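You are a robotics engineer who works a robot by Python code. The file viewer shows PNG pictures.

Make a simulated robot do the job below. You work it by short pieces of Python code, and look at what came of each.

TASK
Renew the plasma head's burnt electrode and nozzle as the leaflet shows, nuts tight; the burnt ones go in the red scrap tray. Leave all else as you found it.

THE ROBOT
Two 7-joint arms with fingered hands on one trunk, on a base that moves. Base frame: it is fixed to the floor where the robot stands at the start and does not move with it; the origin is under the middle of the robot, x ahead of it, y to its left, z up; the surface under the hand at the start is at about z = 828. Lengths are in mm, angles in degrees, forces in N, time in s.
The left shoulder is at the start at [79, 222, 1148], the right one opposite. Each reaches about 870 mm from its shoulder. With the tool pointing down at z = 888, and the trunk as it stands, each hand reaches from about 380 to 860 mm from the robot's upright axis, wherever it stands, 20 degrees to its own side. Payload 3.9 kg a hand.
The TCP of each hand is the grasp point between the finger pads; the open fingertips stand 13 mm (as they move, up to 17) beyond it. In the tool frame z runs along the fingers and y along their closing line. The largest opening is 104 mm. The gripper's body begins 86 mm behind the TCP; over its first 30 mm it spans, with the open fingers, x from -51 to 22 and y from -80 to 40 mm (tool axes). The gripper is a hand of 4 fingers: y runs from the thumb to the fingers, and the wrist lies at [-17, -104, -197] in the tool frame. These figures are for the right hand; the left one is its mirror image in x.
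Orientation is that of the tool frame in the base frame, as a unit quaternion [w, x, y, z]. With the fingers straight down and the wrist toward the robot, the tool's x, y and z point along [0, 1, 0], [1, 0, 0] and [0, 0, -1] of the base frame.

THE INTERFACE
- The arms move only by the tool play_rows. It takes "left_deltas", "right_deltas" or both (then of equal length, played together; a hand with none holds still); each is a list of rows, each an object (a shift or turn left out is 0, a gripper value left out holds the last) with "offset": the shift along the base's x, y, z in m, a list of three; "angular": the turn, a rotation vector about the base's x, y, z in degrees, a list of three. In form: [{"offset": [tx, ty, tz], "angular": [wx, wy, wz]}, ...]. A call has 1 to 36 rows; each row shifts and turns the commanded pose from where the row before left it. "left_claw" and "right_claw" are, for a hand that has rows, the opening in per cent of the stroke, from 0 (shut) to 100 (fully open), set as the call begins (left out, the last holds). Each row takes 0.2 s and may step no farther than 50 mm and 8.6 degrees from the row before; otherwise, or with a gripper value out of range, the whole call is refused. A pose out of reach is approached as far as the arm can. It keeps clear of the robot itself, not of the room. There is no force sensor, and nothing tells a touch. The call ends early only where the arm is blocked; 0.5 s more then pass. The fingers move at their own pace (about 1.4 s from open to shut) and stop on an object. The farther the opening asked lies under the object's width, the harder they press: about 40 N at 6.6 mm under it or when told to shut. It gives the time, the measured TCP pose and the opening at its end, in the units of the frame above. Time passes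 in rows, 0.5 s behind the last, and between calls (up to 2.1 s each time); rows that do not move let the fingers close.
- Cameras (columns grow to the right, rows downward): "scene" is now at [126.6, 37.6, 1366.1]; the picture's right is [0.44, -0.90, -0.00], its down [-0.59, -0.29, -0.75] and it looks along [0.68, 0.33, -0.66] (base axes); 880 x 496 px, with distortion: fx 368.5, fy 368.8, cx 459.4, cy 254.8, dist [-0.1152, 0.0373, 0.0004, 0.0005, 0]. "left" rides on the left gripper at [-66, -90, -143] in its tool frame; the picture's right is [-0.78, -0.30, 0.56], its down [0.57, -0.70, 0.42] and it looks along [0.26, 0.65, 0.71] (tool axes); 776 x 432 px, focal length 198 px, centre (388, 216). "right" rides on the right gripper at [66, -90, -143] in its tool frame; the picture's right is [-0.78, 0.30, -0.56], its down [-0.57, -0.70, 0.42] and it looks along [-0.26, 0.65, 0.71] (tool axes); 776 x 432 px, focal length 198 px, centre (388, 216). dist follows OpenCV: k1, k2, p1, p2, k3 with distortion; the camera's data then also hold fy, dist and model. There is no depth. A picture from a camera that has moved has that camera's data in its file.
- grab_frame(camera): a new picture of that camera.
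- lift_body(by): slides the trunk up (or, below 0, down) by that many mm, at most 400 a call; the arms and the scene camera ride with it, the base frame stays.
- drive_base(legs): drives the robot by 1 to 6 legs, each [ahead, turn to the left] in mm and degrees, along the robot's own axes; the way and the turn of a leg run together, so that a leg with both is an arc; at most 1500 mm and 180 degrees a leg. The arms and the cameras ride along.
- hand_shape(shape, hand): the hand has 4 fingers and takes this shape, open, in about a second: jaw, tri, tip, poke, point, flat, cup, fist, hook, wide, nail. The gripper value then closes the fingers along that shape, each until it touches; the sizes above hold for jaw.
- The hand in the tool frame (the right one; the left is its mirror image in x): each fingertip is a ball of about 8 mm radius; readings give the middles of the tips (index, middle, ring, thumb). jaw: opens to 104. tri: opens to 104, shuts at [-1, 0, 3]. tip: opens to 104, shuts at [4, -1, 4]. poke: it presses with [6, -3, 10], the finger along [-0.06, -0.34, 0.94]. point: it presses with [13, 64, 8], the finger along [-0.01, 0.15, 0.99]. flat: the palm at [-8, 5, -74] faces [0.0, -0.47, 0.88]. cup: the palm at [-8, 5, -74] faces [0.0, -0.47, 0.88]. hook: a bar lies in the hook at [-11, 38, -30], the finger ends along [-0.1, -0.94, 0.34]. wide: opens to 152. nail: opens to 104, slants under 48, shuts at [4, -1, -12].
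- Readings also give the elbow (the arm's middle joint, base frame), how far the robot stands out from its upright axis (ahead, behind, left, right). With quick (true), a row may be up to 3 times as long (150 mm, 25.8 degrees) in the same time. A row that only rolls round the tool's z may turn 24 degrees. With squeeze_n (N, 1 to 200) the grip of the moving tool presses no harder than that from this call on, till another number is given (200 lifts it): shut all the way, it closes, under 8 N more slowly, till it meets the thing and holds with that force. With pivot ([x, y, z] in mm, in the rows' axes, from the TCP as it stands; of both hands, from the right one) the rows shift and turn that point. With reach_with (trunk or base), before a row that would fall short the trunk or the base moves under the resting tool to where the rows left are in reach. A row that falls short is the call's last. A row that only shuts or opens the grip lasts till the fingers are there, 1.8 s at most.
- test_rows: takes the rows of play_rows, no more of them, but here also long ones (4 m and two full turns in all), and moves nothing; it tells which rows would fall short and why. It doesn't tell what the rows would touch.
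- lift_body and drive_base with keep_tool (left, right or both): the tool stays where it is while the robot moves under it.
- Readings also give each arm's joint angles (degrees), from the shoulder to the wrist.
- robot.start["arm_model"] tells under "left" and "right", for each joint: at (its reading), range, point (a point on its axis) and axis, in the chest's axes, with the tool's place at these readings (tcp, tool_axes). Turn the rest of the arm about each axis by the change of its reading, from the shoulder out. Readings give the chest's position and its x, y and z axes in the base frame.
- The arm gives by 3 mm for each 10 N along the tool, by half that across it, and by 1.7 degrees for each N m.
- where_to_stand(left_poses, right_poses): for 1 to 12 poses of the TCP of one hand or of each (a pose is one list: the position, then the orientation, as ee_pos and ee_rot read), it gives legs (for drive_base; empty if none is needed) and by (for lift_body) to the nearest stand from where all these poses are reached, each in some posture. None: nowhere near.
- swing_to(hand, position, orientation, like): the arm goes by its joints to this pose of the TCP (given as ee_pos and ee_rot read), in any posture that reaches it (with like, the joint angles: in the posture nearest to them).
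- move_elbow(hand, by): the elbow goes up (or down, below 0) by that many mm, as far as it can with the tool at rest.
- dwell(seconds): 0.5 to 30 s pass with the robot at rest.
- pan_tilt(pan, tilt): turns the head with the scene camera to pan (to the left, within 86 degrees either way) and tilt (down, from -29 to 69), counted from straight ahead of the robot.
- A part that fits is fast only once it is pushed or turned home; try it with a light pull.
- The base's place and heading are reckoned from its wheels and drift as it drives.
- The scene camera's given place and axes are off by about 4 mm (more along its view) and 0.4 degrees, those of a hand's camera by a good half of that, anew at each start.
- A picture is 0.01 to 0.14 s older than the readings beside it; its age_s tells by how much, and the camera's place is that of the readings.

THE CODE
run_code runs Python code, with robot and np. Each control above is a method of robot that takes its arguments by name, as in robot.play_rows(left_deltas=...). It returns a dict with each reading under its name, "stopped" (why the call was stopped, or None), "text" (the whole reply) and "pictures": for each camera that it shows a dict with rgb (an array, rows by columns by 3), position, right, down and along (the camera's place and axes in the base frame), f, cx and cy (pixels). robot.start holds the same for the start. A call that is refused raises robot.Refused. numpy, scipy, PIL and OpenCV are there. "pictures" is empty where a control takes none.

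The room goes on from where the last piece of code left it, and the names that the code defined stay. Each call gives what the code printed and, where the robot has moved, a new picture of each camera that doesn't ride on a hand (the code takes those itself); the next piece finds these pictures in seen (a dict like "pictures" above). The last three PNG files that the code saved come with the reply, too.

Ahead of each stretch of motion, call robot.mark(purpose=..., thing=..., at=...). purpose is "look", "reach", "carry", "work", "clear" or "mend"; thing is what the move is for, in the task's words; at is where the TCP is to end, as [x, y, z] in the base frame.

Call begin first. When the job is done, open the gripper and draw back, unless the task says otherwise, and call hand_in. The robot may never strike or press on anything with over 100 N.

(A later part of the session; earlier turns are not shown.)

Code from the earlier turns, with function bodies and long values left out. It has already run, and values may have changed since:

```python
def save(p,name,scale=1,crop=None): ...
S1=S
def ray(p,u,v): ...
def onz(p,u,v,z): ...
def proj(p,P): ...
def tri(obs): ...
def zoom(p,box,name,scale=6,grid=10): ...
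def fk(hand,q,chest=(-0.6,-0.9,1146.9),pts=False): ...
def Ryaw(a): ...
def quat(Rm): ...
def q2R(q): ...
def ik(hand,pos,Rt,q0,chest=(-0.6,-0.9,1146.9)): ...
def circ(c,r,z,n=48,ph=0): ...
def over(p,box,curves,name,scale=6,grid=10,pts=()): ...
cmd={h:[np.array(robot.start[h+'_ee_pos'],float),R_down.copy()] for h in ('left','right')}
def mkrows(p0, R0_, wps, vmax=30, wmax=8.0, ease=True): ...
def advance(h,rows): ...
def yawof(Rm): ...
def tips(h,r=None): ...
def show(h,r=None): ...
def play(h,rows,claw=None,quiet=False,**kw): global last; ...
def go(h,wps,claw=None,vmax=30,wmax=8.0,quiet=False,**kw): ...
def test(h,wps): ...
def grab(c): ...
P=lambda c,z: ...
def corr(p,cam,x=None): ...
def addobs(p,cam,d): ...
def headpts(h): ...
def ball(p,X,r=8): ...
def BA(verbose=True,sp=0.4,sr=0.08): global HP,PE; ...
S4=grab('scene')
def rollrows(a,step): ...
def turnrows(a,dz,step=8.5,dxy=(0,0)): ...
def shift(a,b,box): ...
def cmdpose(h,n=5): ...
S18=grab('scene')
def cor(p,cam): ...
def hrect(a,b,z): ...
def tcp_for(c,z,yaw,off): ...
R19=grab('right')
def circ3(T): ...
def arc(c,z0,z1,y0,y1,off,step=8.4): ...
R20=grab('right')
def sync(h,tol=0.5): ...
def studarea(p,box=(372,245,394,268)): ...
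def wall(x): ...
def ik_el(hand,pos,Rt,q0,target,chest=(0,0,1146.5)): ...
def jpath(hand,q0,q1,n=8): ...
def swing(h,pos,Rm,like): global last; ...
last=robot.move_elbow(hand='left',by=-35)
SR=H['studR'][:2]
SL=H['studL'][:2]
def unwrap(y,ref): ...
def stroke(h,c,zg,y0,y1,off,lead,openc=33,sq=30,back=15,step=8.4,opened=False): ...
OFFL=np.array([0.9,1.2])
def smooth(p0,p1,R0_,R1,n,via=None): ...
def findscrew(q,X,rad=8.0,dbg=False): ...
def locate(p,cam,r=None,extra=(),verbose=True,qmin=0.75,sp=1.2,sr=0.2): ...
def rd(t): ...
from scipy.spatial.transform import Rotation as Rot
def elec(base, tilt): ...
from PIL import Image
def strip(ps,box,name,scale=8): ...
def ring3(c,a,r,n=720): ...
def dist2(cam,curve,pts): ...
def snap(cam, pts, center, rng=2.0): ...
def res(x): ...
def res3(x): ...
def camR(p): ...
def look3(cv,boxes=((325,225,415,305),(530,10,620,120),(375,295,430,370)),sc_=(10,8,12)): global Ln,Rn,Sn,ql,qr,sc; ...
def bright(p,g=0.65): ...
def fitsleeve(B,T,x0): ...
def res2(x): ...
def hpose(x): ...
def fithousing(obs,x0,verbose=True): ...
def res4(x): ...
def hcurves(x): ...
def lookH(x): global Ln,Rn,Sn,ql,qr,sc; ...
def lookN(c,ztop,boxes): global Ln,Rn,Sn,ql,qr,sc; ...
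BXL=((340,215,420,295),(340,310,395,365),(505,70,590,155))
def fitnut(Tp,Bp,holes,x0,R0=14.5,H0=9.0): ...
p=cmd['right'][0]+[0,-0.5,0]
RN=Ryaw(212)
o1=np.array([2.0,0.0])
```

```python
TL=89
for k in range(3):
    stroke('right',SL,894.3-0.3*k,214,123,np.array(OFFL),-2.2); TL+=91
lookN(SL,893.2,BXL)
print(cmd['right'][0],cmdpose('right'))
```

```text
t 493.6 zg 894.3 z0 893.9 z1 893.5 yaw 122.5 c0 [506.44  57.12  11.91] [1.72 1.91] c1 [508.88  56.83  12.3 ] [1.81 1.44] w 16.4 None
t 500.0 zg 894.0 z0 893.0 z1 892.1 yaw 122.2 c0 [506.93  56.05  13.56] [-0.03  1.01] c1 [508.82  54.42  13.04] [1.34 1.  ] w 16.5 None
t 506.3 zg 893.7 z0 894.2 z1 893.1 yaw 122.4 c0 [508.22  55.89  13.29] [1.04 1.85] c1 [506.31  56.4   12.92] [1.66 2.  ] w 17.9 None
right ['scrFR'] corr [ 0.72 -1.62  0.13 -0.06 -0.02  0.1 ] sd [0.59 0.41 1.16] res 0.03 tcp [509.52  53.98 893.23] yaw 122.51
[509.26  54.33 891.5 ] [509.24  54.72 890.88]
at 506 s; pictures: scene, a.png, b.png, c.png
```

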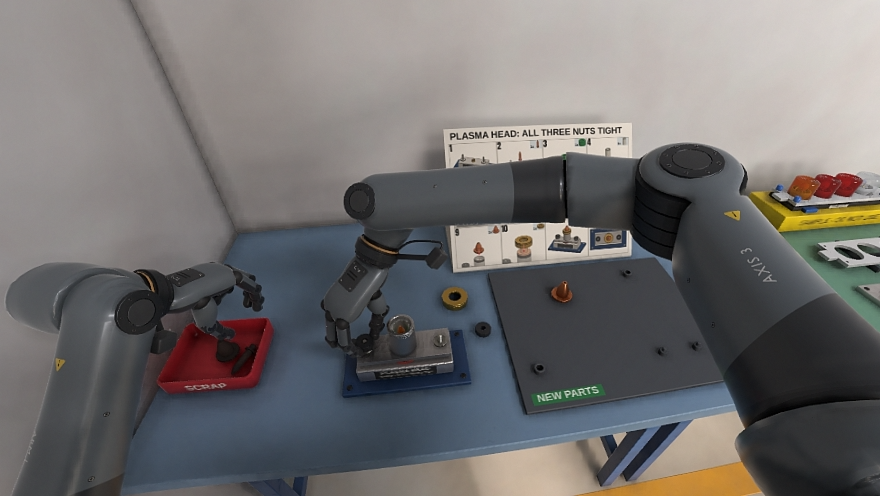

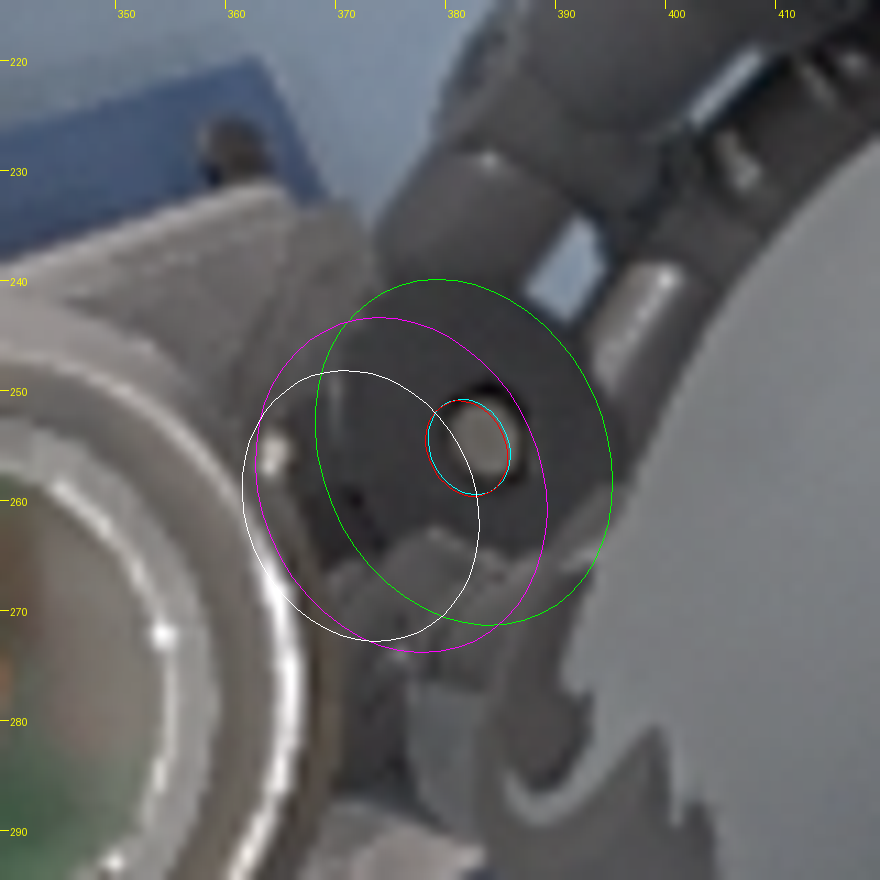

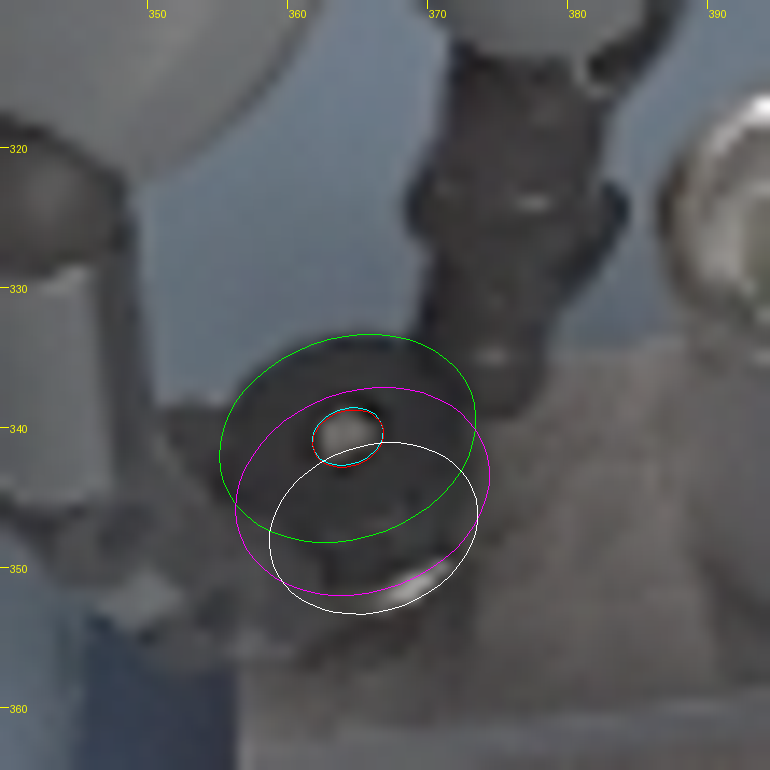

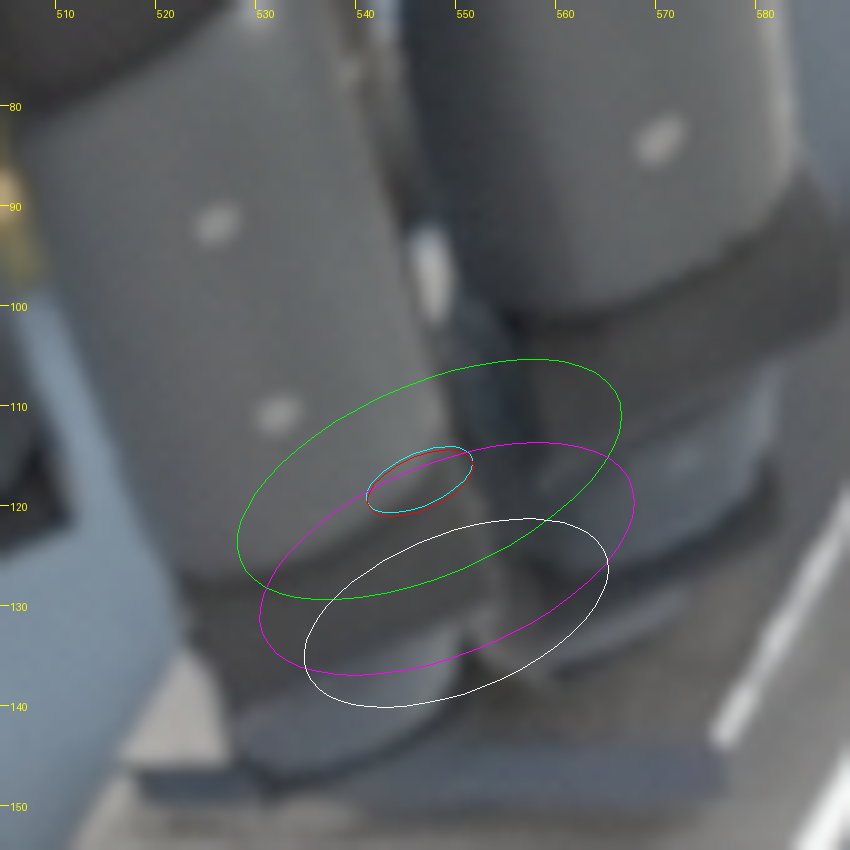

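```python
PL=[Rn]; PS=[Sn]
for k in range(8):
    stroke('right',SL,894.3-1.25*(TL-89)/360,214,123,np.array(OFFL),-1.0); TL+=91
    print(TL,[last['right_fingertips'][i] for i in (0,1,3)])
    if last['stopped']: break
    if k%2==1: PL.append(grab('right')); PS.append(grab('scene'))
strip([bright(x) for x in PL],(358,235,402,275),'a.png',7)
strip([bright(x) for x in PS],(350,326,382,360),'b.png',9)
print(cmd['right'][0],cmdpose('right'))
```

```text
t 512.7 zg 893.4 z0 893.0 z1 894.0 yaw 122.5 c0 [508.67  56.6   12.85] [0.65 1.19] c1 [508.33  55.73  12.95] [0.67 1.07] w 17.1 None
453 [[8.0, 18.0, 4.2], [-10.7, 15.6, 3.1], [-1.0, -18.8, 3.0]]
t 519.8 zg 893.0 z0 892.9 z1 891.2 yaw 122.4 c0 [509.68  56.69  13.56] [0.76 0.65] c1 [507.29  56.48  13.14] [0.68 2.09] w 18.0 None
544 [[8.3, 19.1, 4.4], [-11.5, 16.2, 3.8], [-0.7, -18.0, 2.0]]
t 527.0 zg 892.7 z0 890.9 z1 890.7 yaw 122.6 c0 [506.99  55.59  12.98] [0.89 1.7 ] c1 [507.8   56.82  12.69] [-0.    1.47] w 18.1 None
635 [[8.2, 17.7, 4.2], [-10.8, 16.1, 2.4], [-0.9, -18.2, 2.1]]
t 534.1 zg 892.4 z0 893.1 z1 890.9 yaw 122.5 c0 [506.46  56.65  12.8 ] [-0.99  1.19] c1 [507.78  55.77  12.19] [-0.1   1.45] w 17.2 None
726 [[7.1, 17.6, 4.5], [-10.7, 15.6, 3.4], [-1.3, -17.7, 2.3]]
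t 541.4 zg 892.1 z0 890.8 z1 890.2 yaw 122.9 c0 [506.89  54.58  13.64] [0.87 1.07] c1 [507.29  57.25  13.24] [0.79 1.53] w 17.6 None
817 [[8.3, 18.7, 3.6], [-11.7, 15.5, 3.3], [0.2, -18.7, 1.7]]
t 548.9 zg 891.8 z0 892.2 z1 890.7 yaw 122.5 c0 [509.27  55.6   13.55] [1.45 0.88] c1 [507.54  55.62  12.49] [1.36 1.85] w 18.4 None
908 [[7.9, 18.6, 4.5], [-10.8, 15.1, 2.4], [-0.9, -17.5, 1.9]]
t 556.6 zg 891.5 z0 890.7 z1 890.1 yaw 122.5 c0 [506.62  55.85  12.78] [0.46 1.74] c1 [508.05  57.59  12.7 ] [1.03 1.6 ] w 18.1 None
999 [[8.5, 18.2, 4.2], [-11.4, 14.9, 3.3], [-0.9, -18.0, 1.9]]
t 563.8 zg 891.1 z0 889.2 z1 889.6 yaw 122.3 c0 [506.75  55.68  12.94] [-0.3   1.54] c1 [507.71  56.55  12.69] [0.95 1.26] w 17.9 None
1090 [[7.8, 18.1, 3.3], [-11.3, 14.7, 2.9], [-0.1, -18.4, 2.1]]
[509.26  54.33 890.14] [509.05  55.24 889.08]
at 564 s; pictures: scene, a.png, b.png
```

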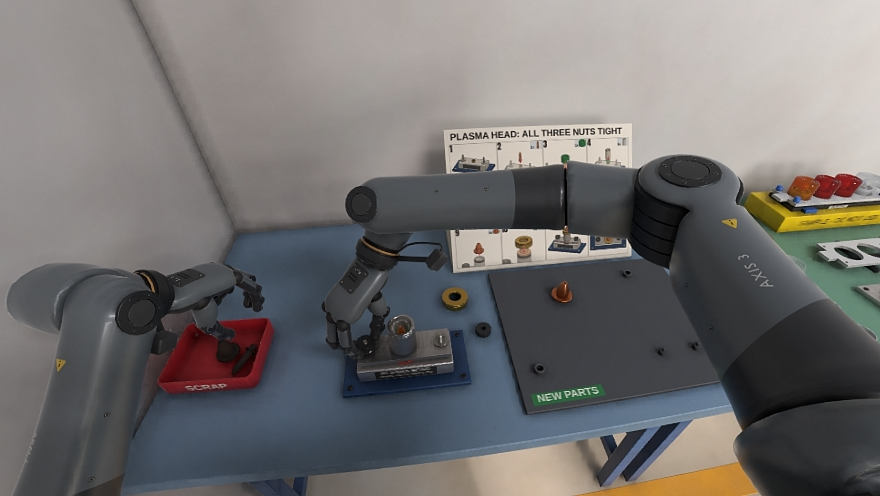

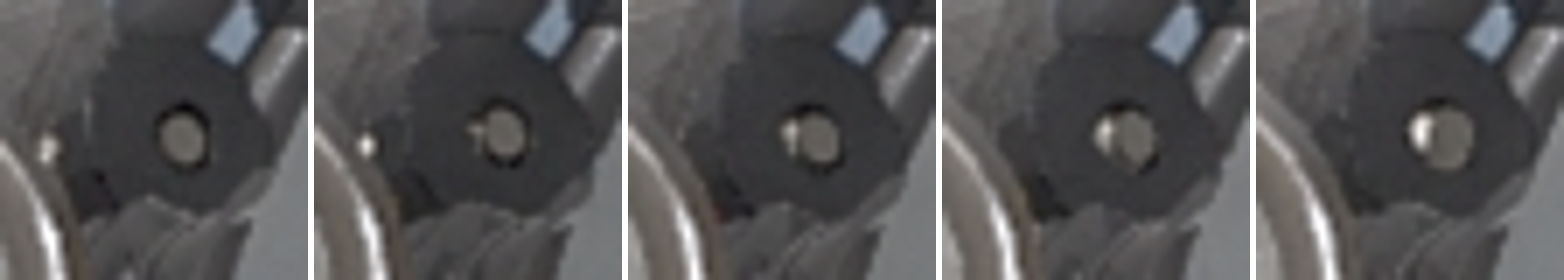

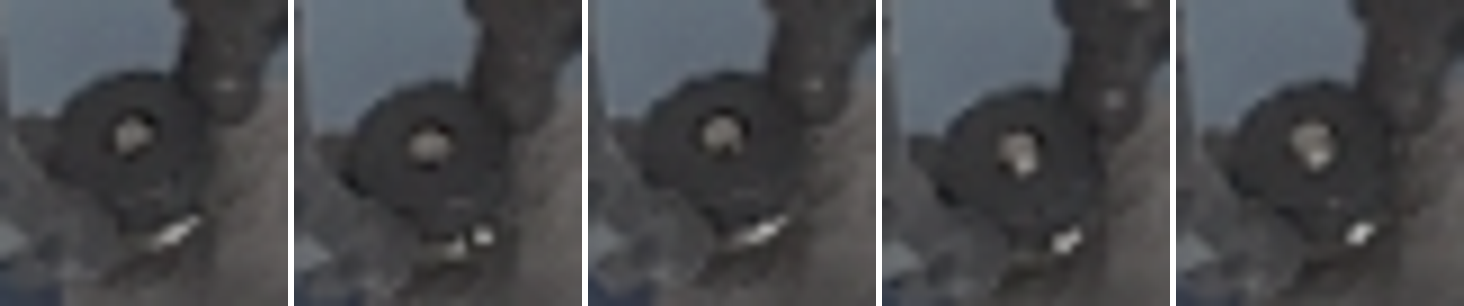

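```python
sync('right')
PL=[]
def yawnow(h='right'):
    Rm=Rot.from_quat(np.roll(last[h+'_ee_rot'],-1)).as_matrix(); return np.degrees(np.arctan2(Rm[1,1],Rm[0,1]))
for k in range(5):
    stroke('right',SL,max(889.8,894.3-1.25*(TL-89)/360),214,123,np.array(OFFL),-0.8); TL+=91
    print(TL,[last['right_fingertips'][i] for i in (0,1,3)])
    PL.append(grab('right'))
    if last['stopped'] or yawnow()>123.3: break
strip([bright(x,0.5) for x in PL],(355,225,405,285),'a.png',6)
print(cmd['right'][0],cmdpose('right'))
```

```text
t 570.6 zg 890.8 z0 889.4 z1 890.8 yaw 122.6 c0 [507.98  54.58  13.42] [0.91 0.99] c1 [507.46  56.89  12.8 ] [0.82 1.7 ] w 18.2 None
1181 [[8.3, 18.4, 4.0], [-10.6, 16.0, 3.4], [-1.1, -18.0, 1.9]]
t 577.7 zg 890.5 z0 889.3 z1 888.9 yaw 122.6 c0 [507.58  55.42  13.86] [-0.17  1.26] c1 [506.73  56.52  12.72] [0.26 2.32] w 18.3 None
1272 [[7.8, 18.9, 3.7], [-11.3, 16.4, 3.9], [0.0, -17.4, 2.0]]
t 585.0 zg 890.2 z0 889.4 z1 888.8 yaw 122.9 c0 [508.08  55.06  13.36] [-0.11  0.93] c1 [509.19  56.12  13.23] [0.59 0.75] w 18.1 None
1363 [[8.1, 17.9, 4.2], [-11.2, 15.3, 3.4], [-1.2, -19.4, 2.5]]
t 592.6 zg 889.9 z0 888.5 z1 888.5 yaw 123.0 c0 [506.86  53.08  13.03] [0.5  1.45] c1 [506.03  54.88  12.67] [0.86 1.86] w 18.7 None
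1454 [[7.7, 18.7, 3.7], [-10.8, 15.8, 4.2], [1.4, -17.8, 1.2]]
t 600.1 zg 889.8 z0 888.5 z1 888.7 yaw 123.0 c0 [506.57  52.76  13.2 ] [0.53 1.24] c1 [507.55  57.76  13.34] [-0.94  1.85] w 16.9 None
1545 [[8.4, 18.2, 4.4], [-11.1, 17.7, 4.1], [-2.8, -18.4, 1.8]]
[509.26  54.33 889.  ] [509.69  54.14 887.65]
at 600 s; pictures: scene, a.png
```

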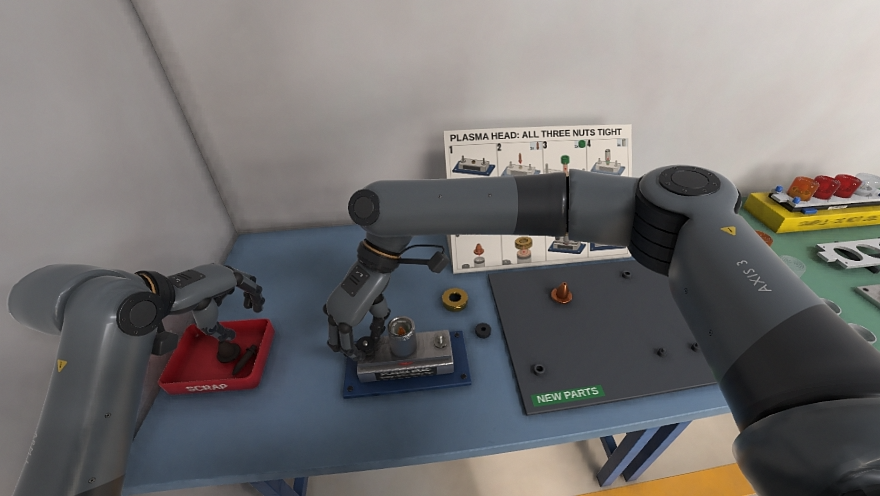

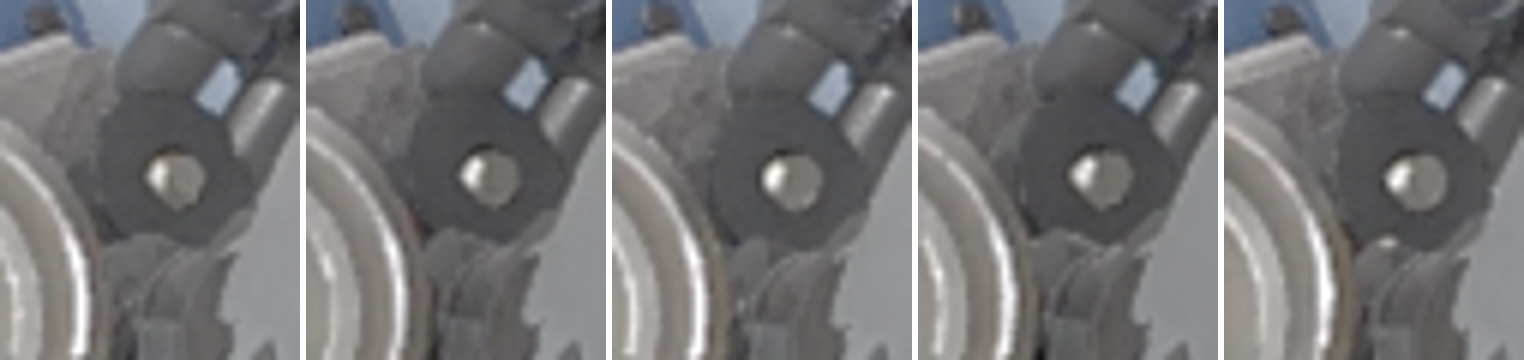

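```python
cur=PL[-1]
cands=[]
for nm,v in list(globals().items()):
    if isinstance(v,dict) and 'rgb' in v and 'position' in v and nm[0]=='R' and nm[1:3].isdigit():
        d=np.linalg.norm(np.array(v['position'])-np.array(cur['position']))
        if d<45: cands.append(nm); print(nm,round(d,1),np.array(v['position'])-np.array(cur['position']))
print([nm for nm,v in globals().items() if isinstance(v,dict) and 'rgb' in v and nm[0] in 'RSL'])
show('right'); print(last['chest position'],last['robot x, y, heading'])
```

```text
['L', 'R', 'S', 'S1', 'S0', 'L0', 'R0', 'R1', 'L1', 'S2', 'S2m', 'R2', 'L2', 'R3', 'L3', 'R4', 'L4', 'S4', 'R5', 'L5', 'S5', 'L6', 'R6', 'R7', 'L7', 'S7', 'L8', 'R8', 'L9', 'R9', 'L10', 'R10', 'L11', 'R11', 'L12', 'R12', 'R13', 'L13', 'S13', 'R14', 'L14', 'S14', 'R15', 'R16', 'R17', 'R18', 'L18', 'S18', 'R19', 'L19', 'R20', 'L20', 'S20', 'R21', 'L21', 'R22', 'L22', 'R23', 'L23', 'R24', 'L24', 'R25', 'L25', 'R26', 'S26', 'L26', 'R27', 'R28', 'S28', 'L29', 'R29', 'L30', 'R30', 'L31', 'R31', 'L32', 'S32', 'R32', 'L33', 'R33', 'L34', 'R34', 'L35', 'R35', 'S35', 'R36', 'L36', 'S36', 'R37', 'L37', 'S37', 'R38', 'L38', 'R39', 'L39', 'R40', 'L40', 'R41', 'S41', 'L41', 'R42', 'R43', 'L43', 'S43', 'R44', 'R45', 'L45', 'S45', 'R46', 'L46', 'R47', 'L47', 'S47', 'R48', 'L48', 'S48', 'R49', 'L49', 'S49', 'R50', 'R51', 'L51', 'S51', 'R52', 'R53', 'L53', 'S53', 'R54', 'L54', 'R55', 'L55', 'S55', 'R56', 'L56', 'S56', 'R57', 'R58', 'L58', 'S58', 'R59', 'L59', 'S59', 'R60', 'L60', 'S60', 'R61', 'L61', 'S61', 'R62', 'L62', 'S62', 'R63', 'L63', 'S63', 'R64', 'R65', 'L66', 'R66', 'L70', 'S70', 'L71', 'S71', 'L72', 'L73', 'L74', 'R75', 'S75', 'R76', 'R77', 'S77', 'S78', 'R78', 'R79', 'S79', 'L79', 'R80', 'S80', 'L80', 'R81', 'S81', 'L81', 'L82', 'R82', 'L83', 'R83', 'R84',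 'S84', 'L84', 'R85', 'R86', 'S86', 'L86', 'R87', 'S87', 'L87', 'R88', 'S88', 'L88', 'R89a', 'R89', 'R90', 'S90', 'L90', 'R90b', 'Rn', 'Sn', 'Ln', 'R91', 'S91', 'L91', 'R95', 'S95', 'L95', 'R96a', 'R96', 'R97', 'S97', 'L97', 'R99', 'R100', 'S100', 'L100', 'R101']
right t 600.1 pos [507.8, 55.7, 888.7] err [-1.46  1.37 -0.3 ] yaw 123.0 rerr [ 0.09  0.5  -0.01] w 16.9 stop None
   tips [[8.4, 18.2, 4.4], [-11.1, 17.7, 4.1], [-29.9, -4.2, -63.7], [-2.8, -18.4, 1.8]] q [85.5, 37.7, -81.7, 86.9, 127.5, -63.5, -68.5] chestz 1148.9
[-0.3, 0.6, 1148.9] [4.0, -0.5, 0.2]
at 600 s; pictures: none, as the robot has not moved
```

```python
for i in list(range(1,45)):
    nm='R%d'%i
    if nm in globals():
        v=globals()[nm]; q_=corr(v,'right'); uv=np.asarray(proj(q_,np.array([P(SL,890)])))[0]; uv2=np.asarray(proj(q_,np.array([P(SR,890)])))[0]
        print(nm,np.round(v['position']),'L',np.round(uv),round(np.linalg.norm(np.array(v['position'])-P(SL,890))),'R',np.round(uv2),round(np.linalg.norm(np.array(v['position'])-P(SR,890))))
print(np.round(cur['position']))
```

```text
R1 [ 416.   64. 1133.] L [301. 253.] 260 R [376. 306.] 287
R2 [ 412.   65. 1072.] L [319. 233.] 206 R [407. 299.] 239
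R3 [ 412.   62. 1073.] L [316. 232.] 206 R [405. 297.] 238
R4 [ 423.  -82. 1072.] L [377. 223.] 244 R [342. 331.] 198
R5 [ 594.  -70. 1074.] L [402. 299.] 238 R [314. 233.] 207
R6 [ 412.   61. 1075.] L [315. 233.] 208 R [404. 298.] 239
R7 [ 594.  -70. 1074.] L [400. 298.] 239 R [312. 232.] 208
R8 [ 594.  -70. 1075.] L [400. 298.] 239 R [312. 232.] 208
R9 [ 594.  -68. 1076.] L [400. 298.] 239 R [312. 232.] 209
R10 [ 594.  -70. 1074.] L [401. 298.] 239 R [313. 232.] 208
R11 [ 593.  -70. 1077.] L [400. 299.] 240 R [312. 234.] 209
R12 [ 595.  -72. 1080.] L [401. 299.] 244 R [314. 236.] 213
R13 [ 571.  -92. 1136.] L [378. 294.] 293 R [292. 264.] 258
R14 [ 551. -193.  978.] L [340.  36.] 267 R [268.  74.] 165
R15 [ 549. -192.  975.] L [342.  35.] 265 R [270.  71.] 162
R16 [ 549. -193.  975.] L [342.  35.] 265 R [270.  71.] 162
R17 [ 548. -192. 1004.] L [332.  64.] 275 R [265. 110.] 179
R18 [ 436.   26. 1078.] L [223. 229.] 203 R [357. 267.] 217
R19 [ 487.   48. 1032.] L [205. 300.] 144 R [384. 255.] 181
R20 [ 386.  -54. 1032.] L [327. 147.] 216 R [382. 255.] 181
R21 [ 386.  -65. 1036.] L [336. 149.] 225 R [381. 255.] 184
R22 [ 386.  -64. 1036.] L [338. 149.] 225 R [382. 256.] 185
R23 [ 384.  -63. 1038.] L [339. 152.] 226 R [383. 258.] 187
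R24 [ 385.  -63. 1042.] L [335. 153.] 228 R [378. 258.] 189
R25 [ 385.  -64. 1062.] L [329. 164.] 242 R [368. 263.] 206
R26 [456. -77. 975.] L [-162.  -48.] 166 R [269. 213.] 97
R27 [ 454.  -77. 1004.] L [-42.  60.] 182 R [264. 234.] 123
R28 [ 508. -261. 1048.] L [344.  84.] 353 R [314. 128.] 252
R29 [ 508. -260. 1047.] L [343.  83.] 352 R [313. 127.] 251
R30 [ 508. -260. 1047.] L [343.  83.] 352 R [313. 127.] 252
R31 [ 508. -260. 1047.] L [343.  83.] 352 R [313. 127.] 252
R32 [ 508. -260. 1047.] L [343.  83.] 352 R [313. 127.] 251
R33 [ 508. -260. 1047.] L [343.  83.] 352 R [313. 127.] 251
R34 [ 508. -261. 1047.] L [343.  83.] 353 R [313. 127.] 252
R35 [ 508. -260. 1048.] L [343.  84.] 352 R [314. 128.] 252
R36 [ 553.  -48. 1069.] L [365. 265.] 211 R [218. 253.] 188
R37 [ 620.   54. 1033.] L [385. 257.] 182 R [338. 150.] 222
R38 [ 621.   52. 1037.] L [382. 256.] 185 R [334. 150.] 224
R39 [ 619.   51. 1044.] L [377. 259.] 191 R [330. 155.] 227
R40 [ 619.   46. 1061.] L [368. 264.] 204 R [321. 165.] 236
R41 [539.  38. 976.] L [286. 241.] 93 R [-1221.   164.] 140
R42 [ 541.   38. 1005.] L [276. 255.] 121 R [-411.  247.] 160
R43 [ 428.  -91. 1098.] L [373. 232.] 266 R [330. 327.] 221
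R44 [ 431.  -91. 1054.] L [389. 218.] 232 R [346. 326.] 180
[ 503.  -57. 1030.]
at 600 s; pictures: none, as the robot has not moved
```

```python
def crops(L_,half,name,scale,g=0.55):
    ims=[]
    for p_,(u,v) in L_:
        im=Image.fromarray(bright(p_,g)['rgb']); ims.append(im.transform((int(2*half*scale),int(2*half*scale)),Image.EXTENT,(u-half+.5,v-half+.5,u+half+.5,v+half+.5),Image.BICUBIC))
    o=Image.new('RGB',(sum(i.width+4 for i in ims),ims[0].height),'white'); x=0
    for i in ims: o.paste(i,(x,0)); x+=i.width+4
    o.save(name)
crops([(R19,(384,255)),(R20,(382,255)),(PL[-3],(385,255)),(PL[-2],(385,255)),(PL[-1],(387,255))],10,'a.png',16)
crops([(R19,(382,255)),(PL[-2],(383,255)),(PL[-1],(384,255))],22,'b.png',12)
Sn=grab('scene'); crops([(S1,(0,0))]*0+[(S4,tuple(np.asarray(proj(corr(S4,'scene'),np.array([P(SL,890)])))[0])),(S18,tuple(np.asarray(proj(corr(S18,'scene'),np.array([P(SL,890)])))[0])),(Sn,tuple(np.asarray(proj(corr(Sn,'scene'),np.array([P(SL,890)])))[0]))],16,'c.png',16)
```

```text
at 600 s; pictures: a.png, b.png, c.png
```

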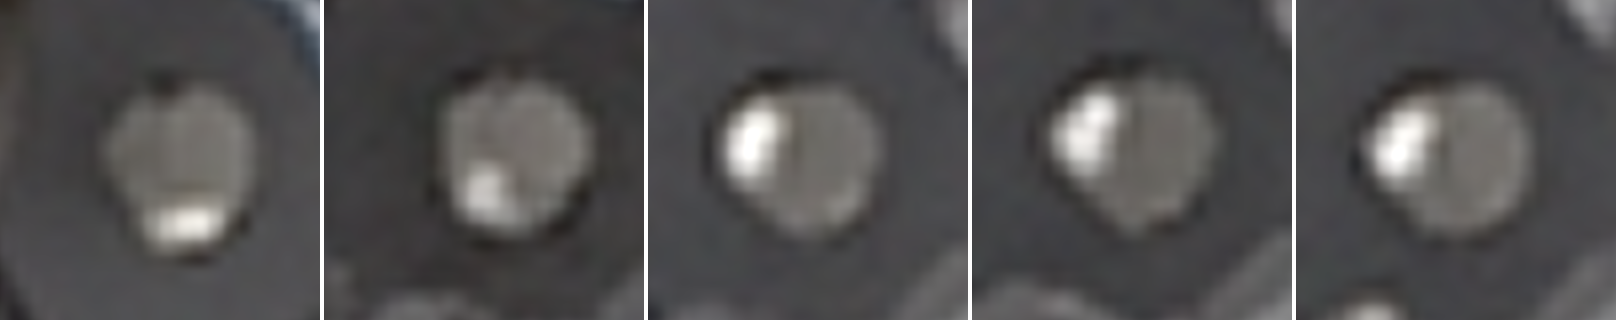

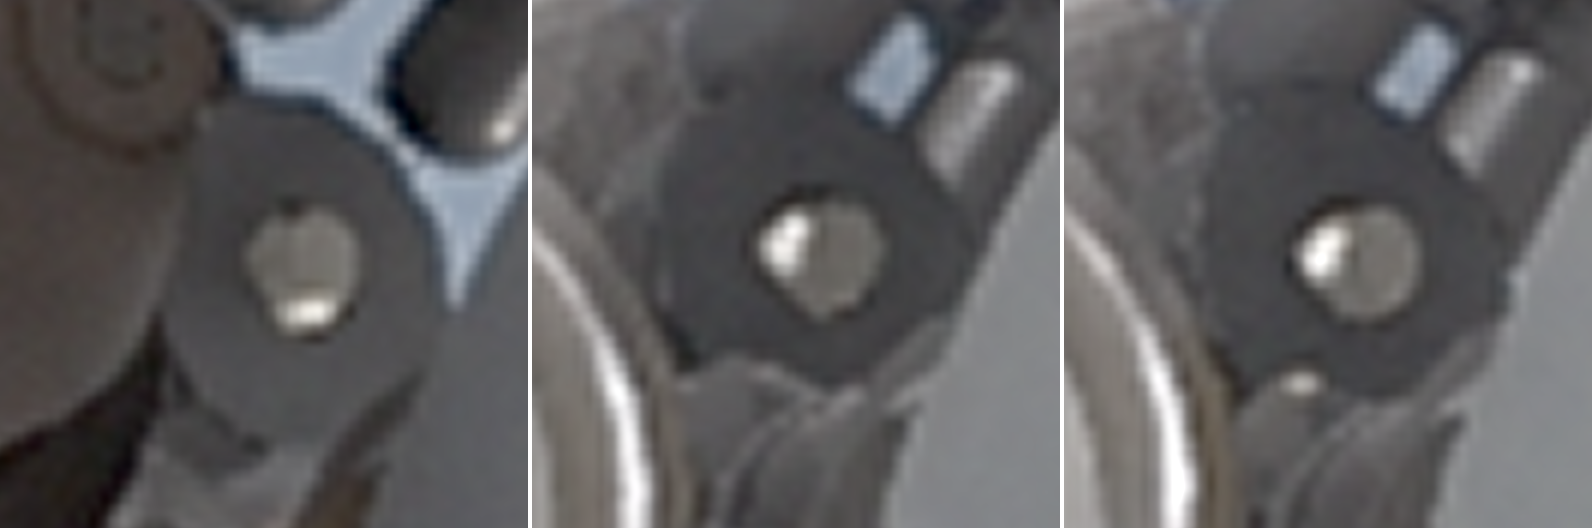

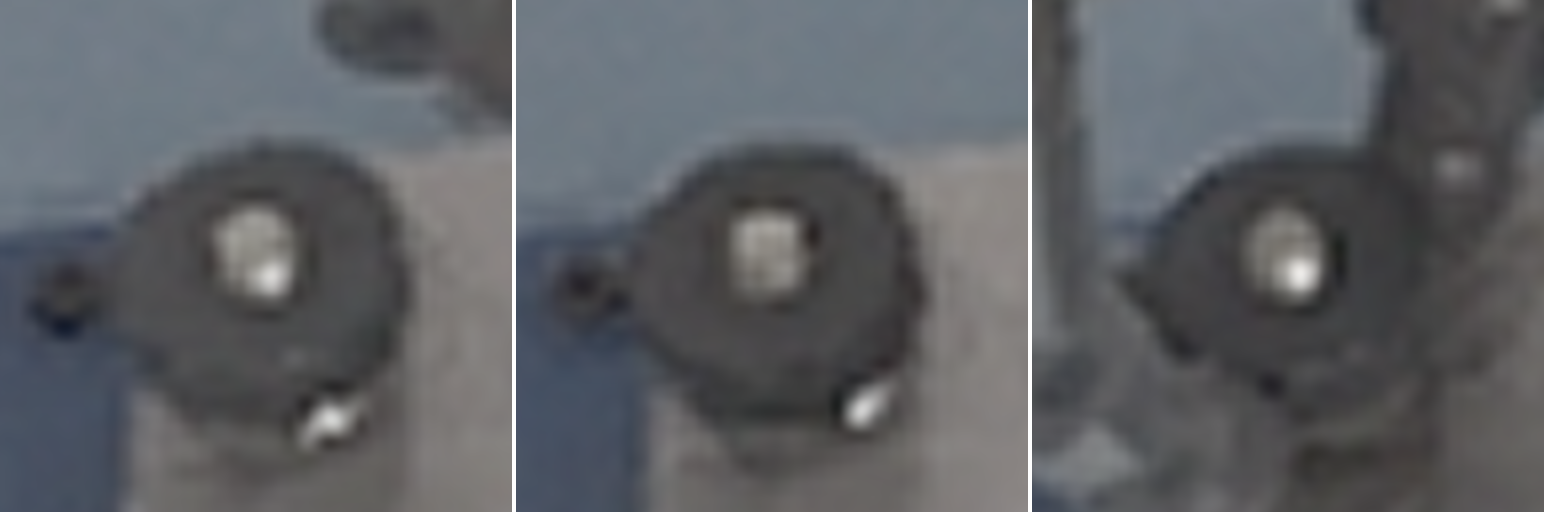

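```python
sync('right')
def regrip(c,zg,y0,off,openc=33,sq=45):
    h='right'; yc=yawof(cmd[h][1]); yc=yc+360*round((y0-yc)/360) if abs(y0-yc)>250 else yc
    n=int(np.ceil(abs(y0-yc)/15))
    rows=[{}]+[{'angular':[0,0,(y0-yc)/n]} for _ in range(n)]
    d=tcp_for(c,zg,y0,off)-cmd[h][0]
    rows.append({'offset':[float(x)/1000 for x in d]})
    play(h,rows,claw=openc,quiet=True)
    a=(grab('left'),grab('right'))
    play(h,[{},{},{}],claw=0,squeeze_n=sq)
    return a
print(yawof(cmd['right'][1]))
A0=regrip(SL,889.8,214,np.array(OFFL))
A1=(grab('left'),grab('right'))
go('right',arc(SL,889.8,889.6,214,199,np.array(OFFL),step=5))
A2=(grab('left'),grab('right'))
crops([(a[0],(546,123)) for a in (A0,A1,A2)],26,'c.png',10,0.45)
crops([(a[1],(382,255)) for a in (A0,A1,A2)],24,'a.png',11,0.45)
```

```text
123.00000000000011
right t 604.7 pos [507.7, 56.2, 888.4] err [-0.64 -0.06 -1.4 ] yaw -146.4 rerr [-0.56  0.17 -0.36] w 18.1 stop None
   tips [[7.5, 17.0, 4.2], [-11.2, 14.8, 2.6], [-29.9, -7.2, -59.1], [-1.6, -19.5, 1.6]] q [92.4, 7.8, -84.2, 56.8, 116.3, -111.7, -145.3] chestz 1148.6
right t 606.1 pos [508.0, 56.3, 888.1] err [-0.69  0.21 -1.5 ] yaw -160.5 rerr [-0.67  0.05  0.54] w 14.6 stop None
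   tips [[8.2, 15.8, 4.4], [-10.8, 15.6, 1.9], [-30.4, -4.4, -65.2], [-4.6, -18.4, 1.1]] q [90.9, 9.9, -81.7, 56.1, 119.7, -109.0, -133.5] chestz 1148.7
at 606 s; pictures: scene, c.png, a.png
```

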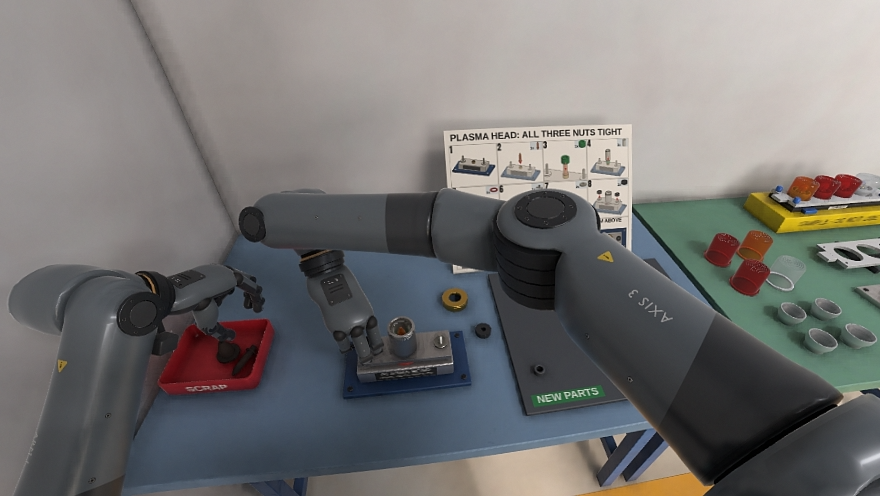

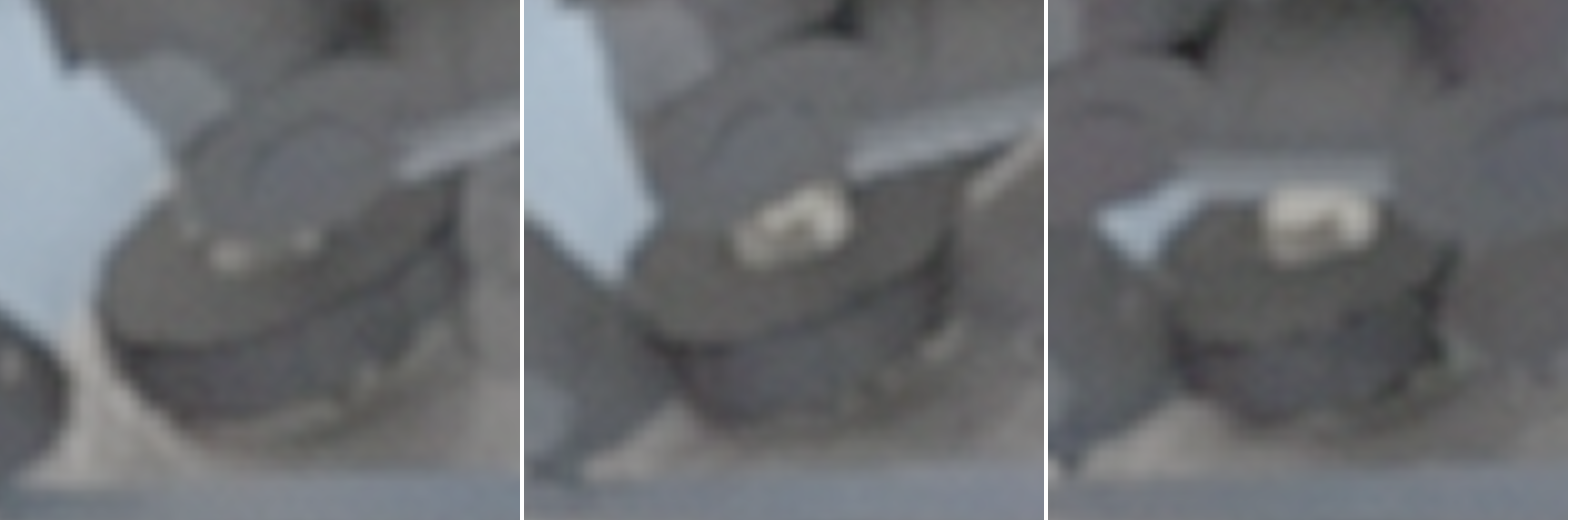

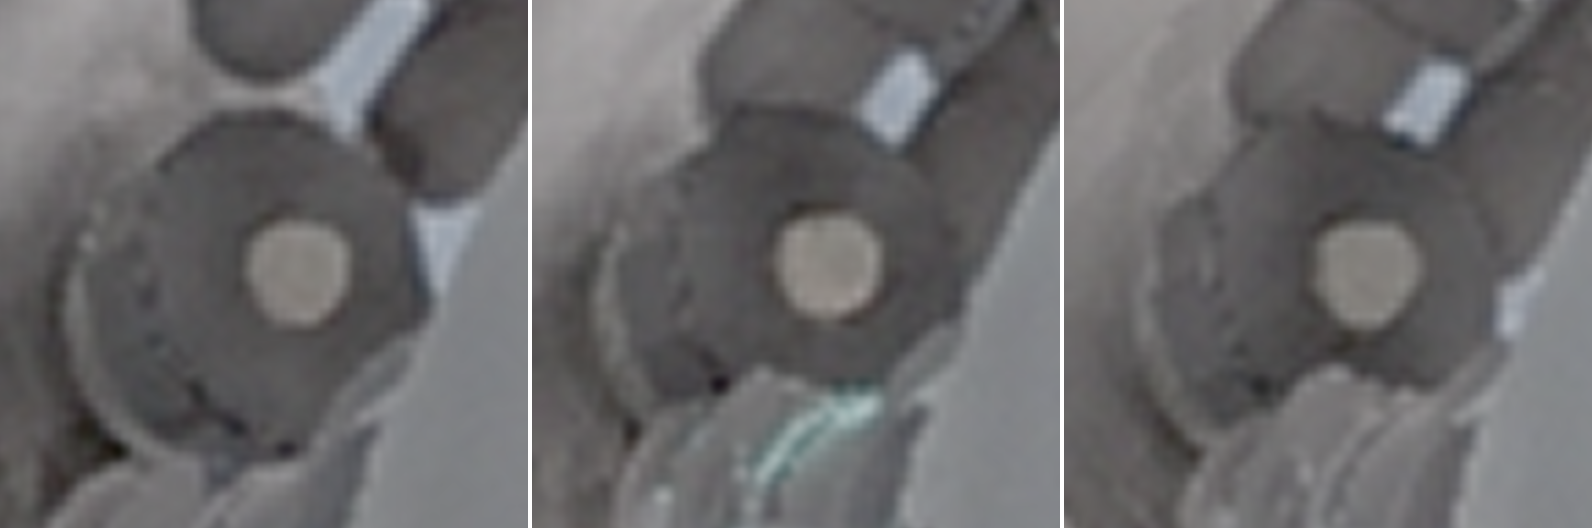

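```python
go('right',arc(SL,889.6,889.6,199,184,np.array(OFFL),step=5))
A3=(grab('left'),grab('right'))
go('right',arc(SL,889.6,889.6,184,169,np.array(OFFL),step=5))
A4=(grab('left'),grab('right'))
crops([(a[0],(546,123)) for a in (A2,A3,A4)],26,'c.png',10,0.45)
crops([(a[1],(382,255)) for a in (A2,A3,A4)],24,'a.png',11,0.45)
```

```text
right t 607.8 pos [508.7, 55.7, 889.5] err [-0.29 -0.13 -0.1 ] yaw -175.2 rerr [-0.09  0.24  0.78] w 14.4 stop None
   tips [[8.6, 17.3, 3.8], [-11.8, 15.9, 3.0], [-30.4, -4.4, -65.2], [-2.3, -19.1, 1.5]] q [90.3, 13.8, -81.3, 57.9, 125.1, -103.3, -122.0] chestz 1148.0
right t 608.8 pos [508.9, 55.6, 889.6] err [-0.3  0.1  0. ] yaw 170.3 rerr [-0.54  0.3   1.27] w 14.3 stop None
   tips [[8.6, 17.3, 3.8], [-11.0, 16.3, 4.5], [-30.4, -4.4, -65.2], [-3.4, -18.8, 2.3]] q [88.7, 18.5, -79.9, 62.4, 127.4, -96.7, -109.6] chestz 1148.0
at 609 s; pictures: scene, c.png, a.png
```

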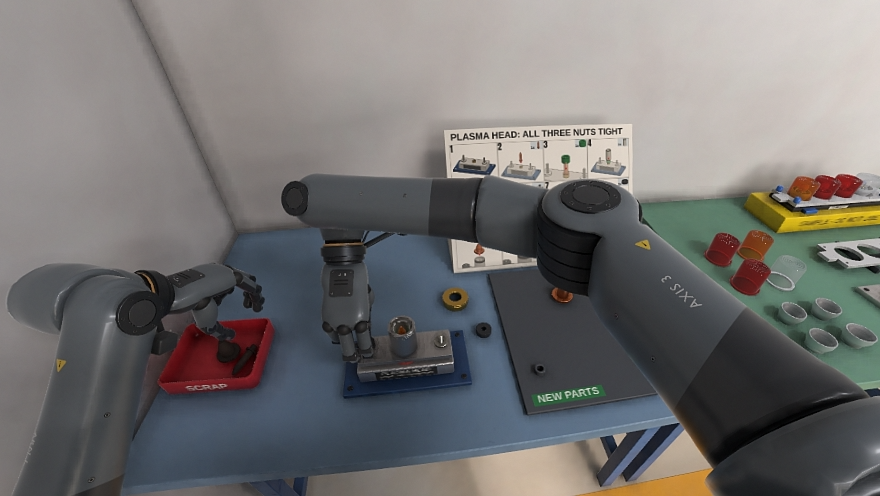

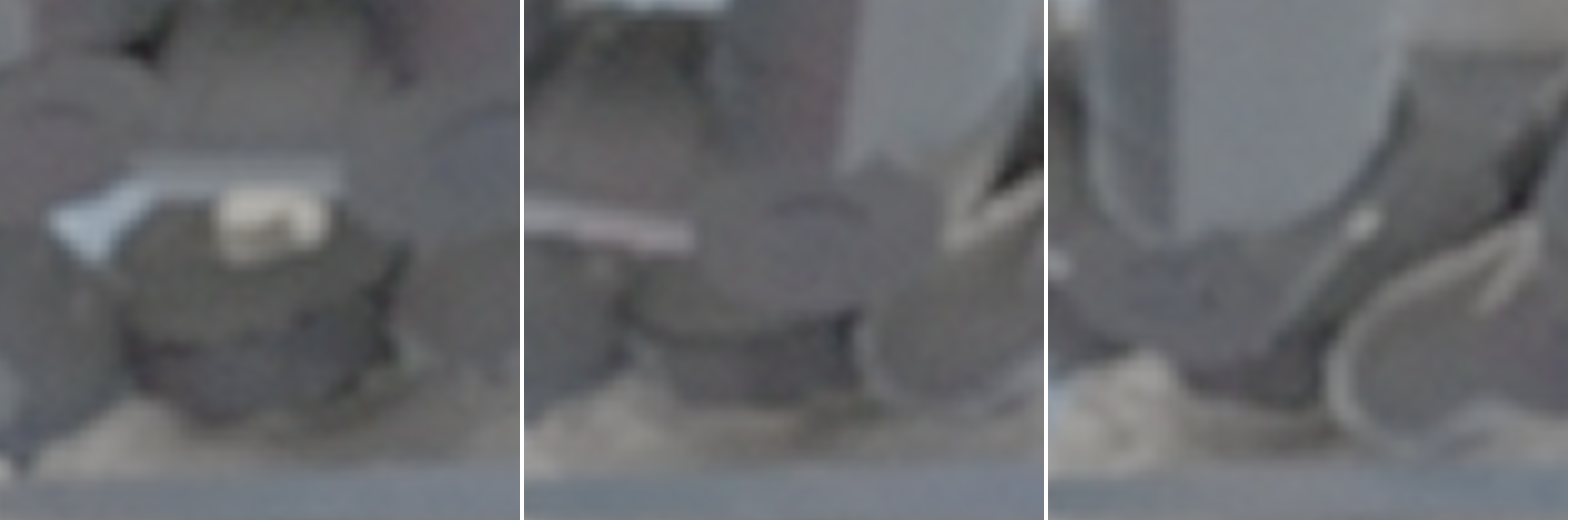

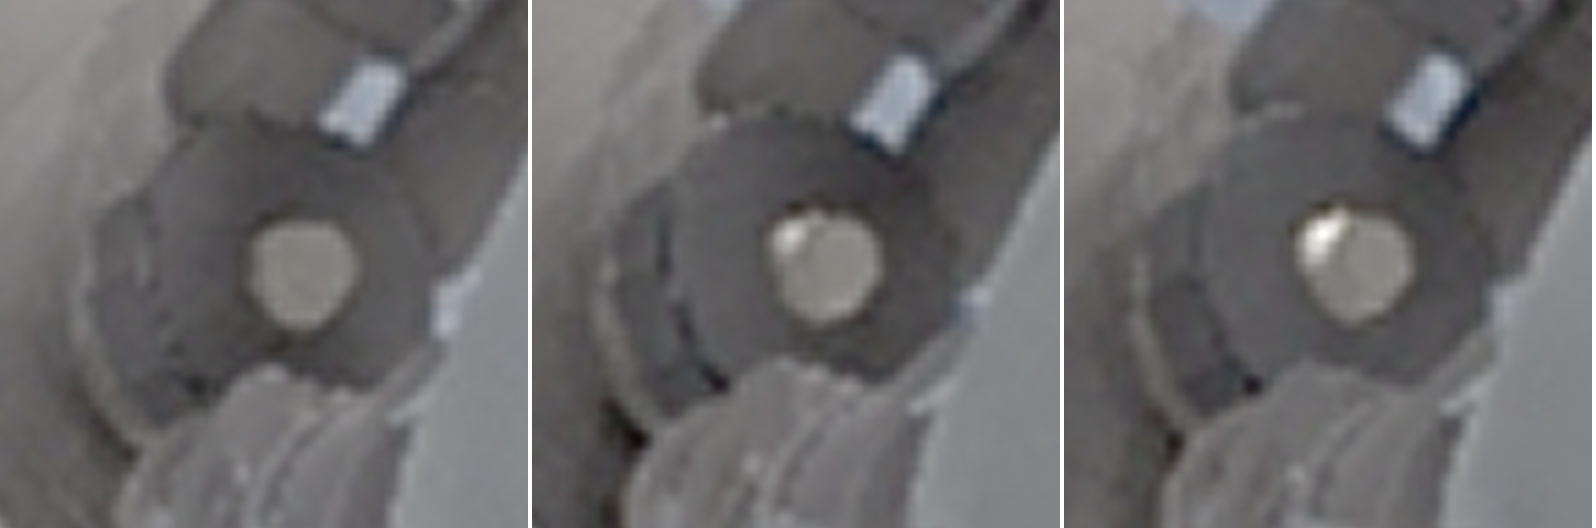

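```python
go('right',arc(SL,889.6,889.6,169,154,np.array(OFFL),step=5))
A5=(grab('left'),grab('right'))
def topview(p_,cam,c,z,half=20,scale=12,g=0.45):
    from scipy.ndimage import map_coordinates
    q_=corr(p_,cam); s=np.linspace(-half,half,2*half*scale); X,Y=np.meshgrid(s,s)
    Pw=np.stack([c[0]-Y.ravel(),c[1]-X.ravel(),np.full(X.size,z)],1); uv=np.asarray(proj(q_,Pw))
    im=bright(p_,g)['rgb'].astype(float)
    o=np.stack([map_coordinates(im[...,k],[uv[:,1],uv[:,0]],order=3,mode='nearest') for k in range(3)],1).reshape(X.shape+(3,))
    o=np.clip((o-60)*2.6,0,255)
    return Image.fromarray(o.astype(np.uint8))
def row(ims,name):
    o=Image.new('RGB',(sum(i.width+4 for i in ims),ims[0].height),'white'); x=0
    for i in ims: o.paste(i,(x,0)); x+=i.width+4
    o.save(name)
row([topview(a[1],'right',SL,889.5,22,7) for a in (A1,A2,A3,A4,A5)],'a.png')
```

```text
right t 610.0 pos [512.9, 60.2, 888.5] err [ 3.57  5.07 -1.1 ] yaw 154.2 rerr [-0.12  0.19  0.17] w 12.3 stop None
   tips [[9.3, 20.6, 4.5], [-11.6, -2.5, -6.4], [-30.4, -4.4, -65.2], [-2.6, -13.9, 0.6]] q [87.3, 24.3, -80.2, 68.4, 129.6, -86.2, -97.0] chestz 1153.2
at 610 s; pictures: scene, a.png
```

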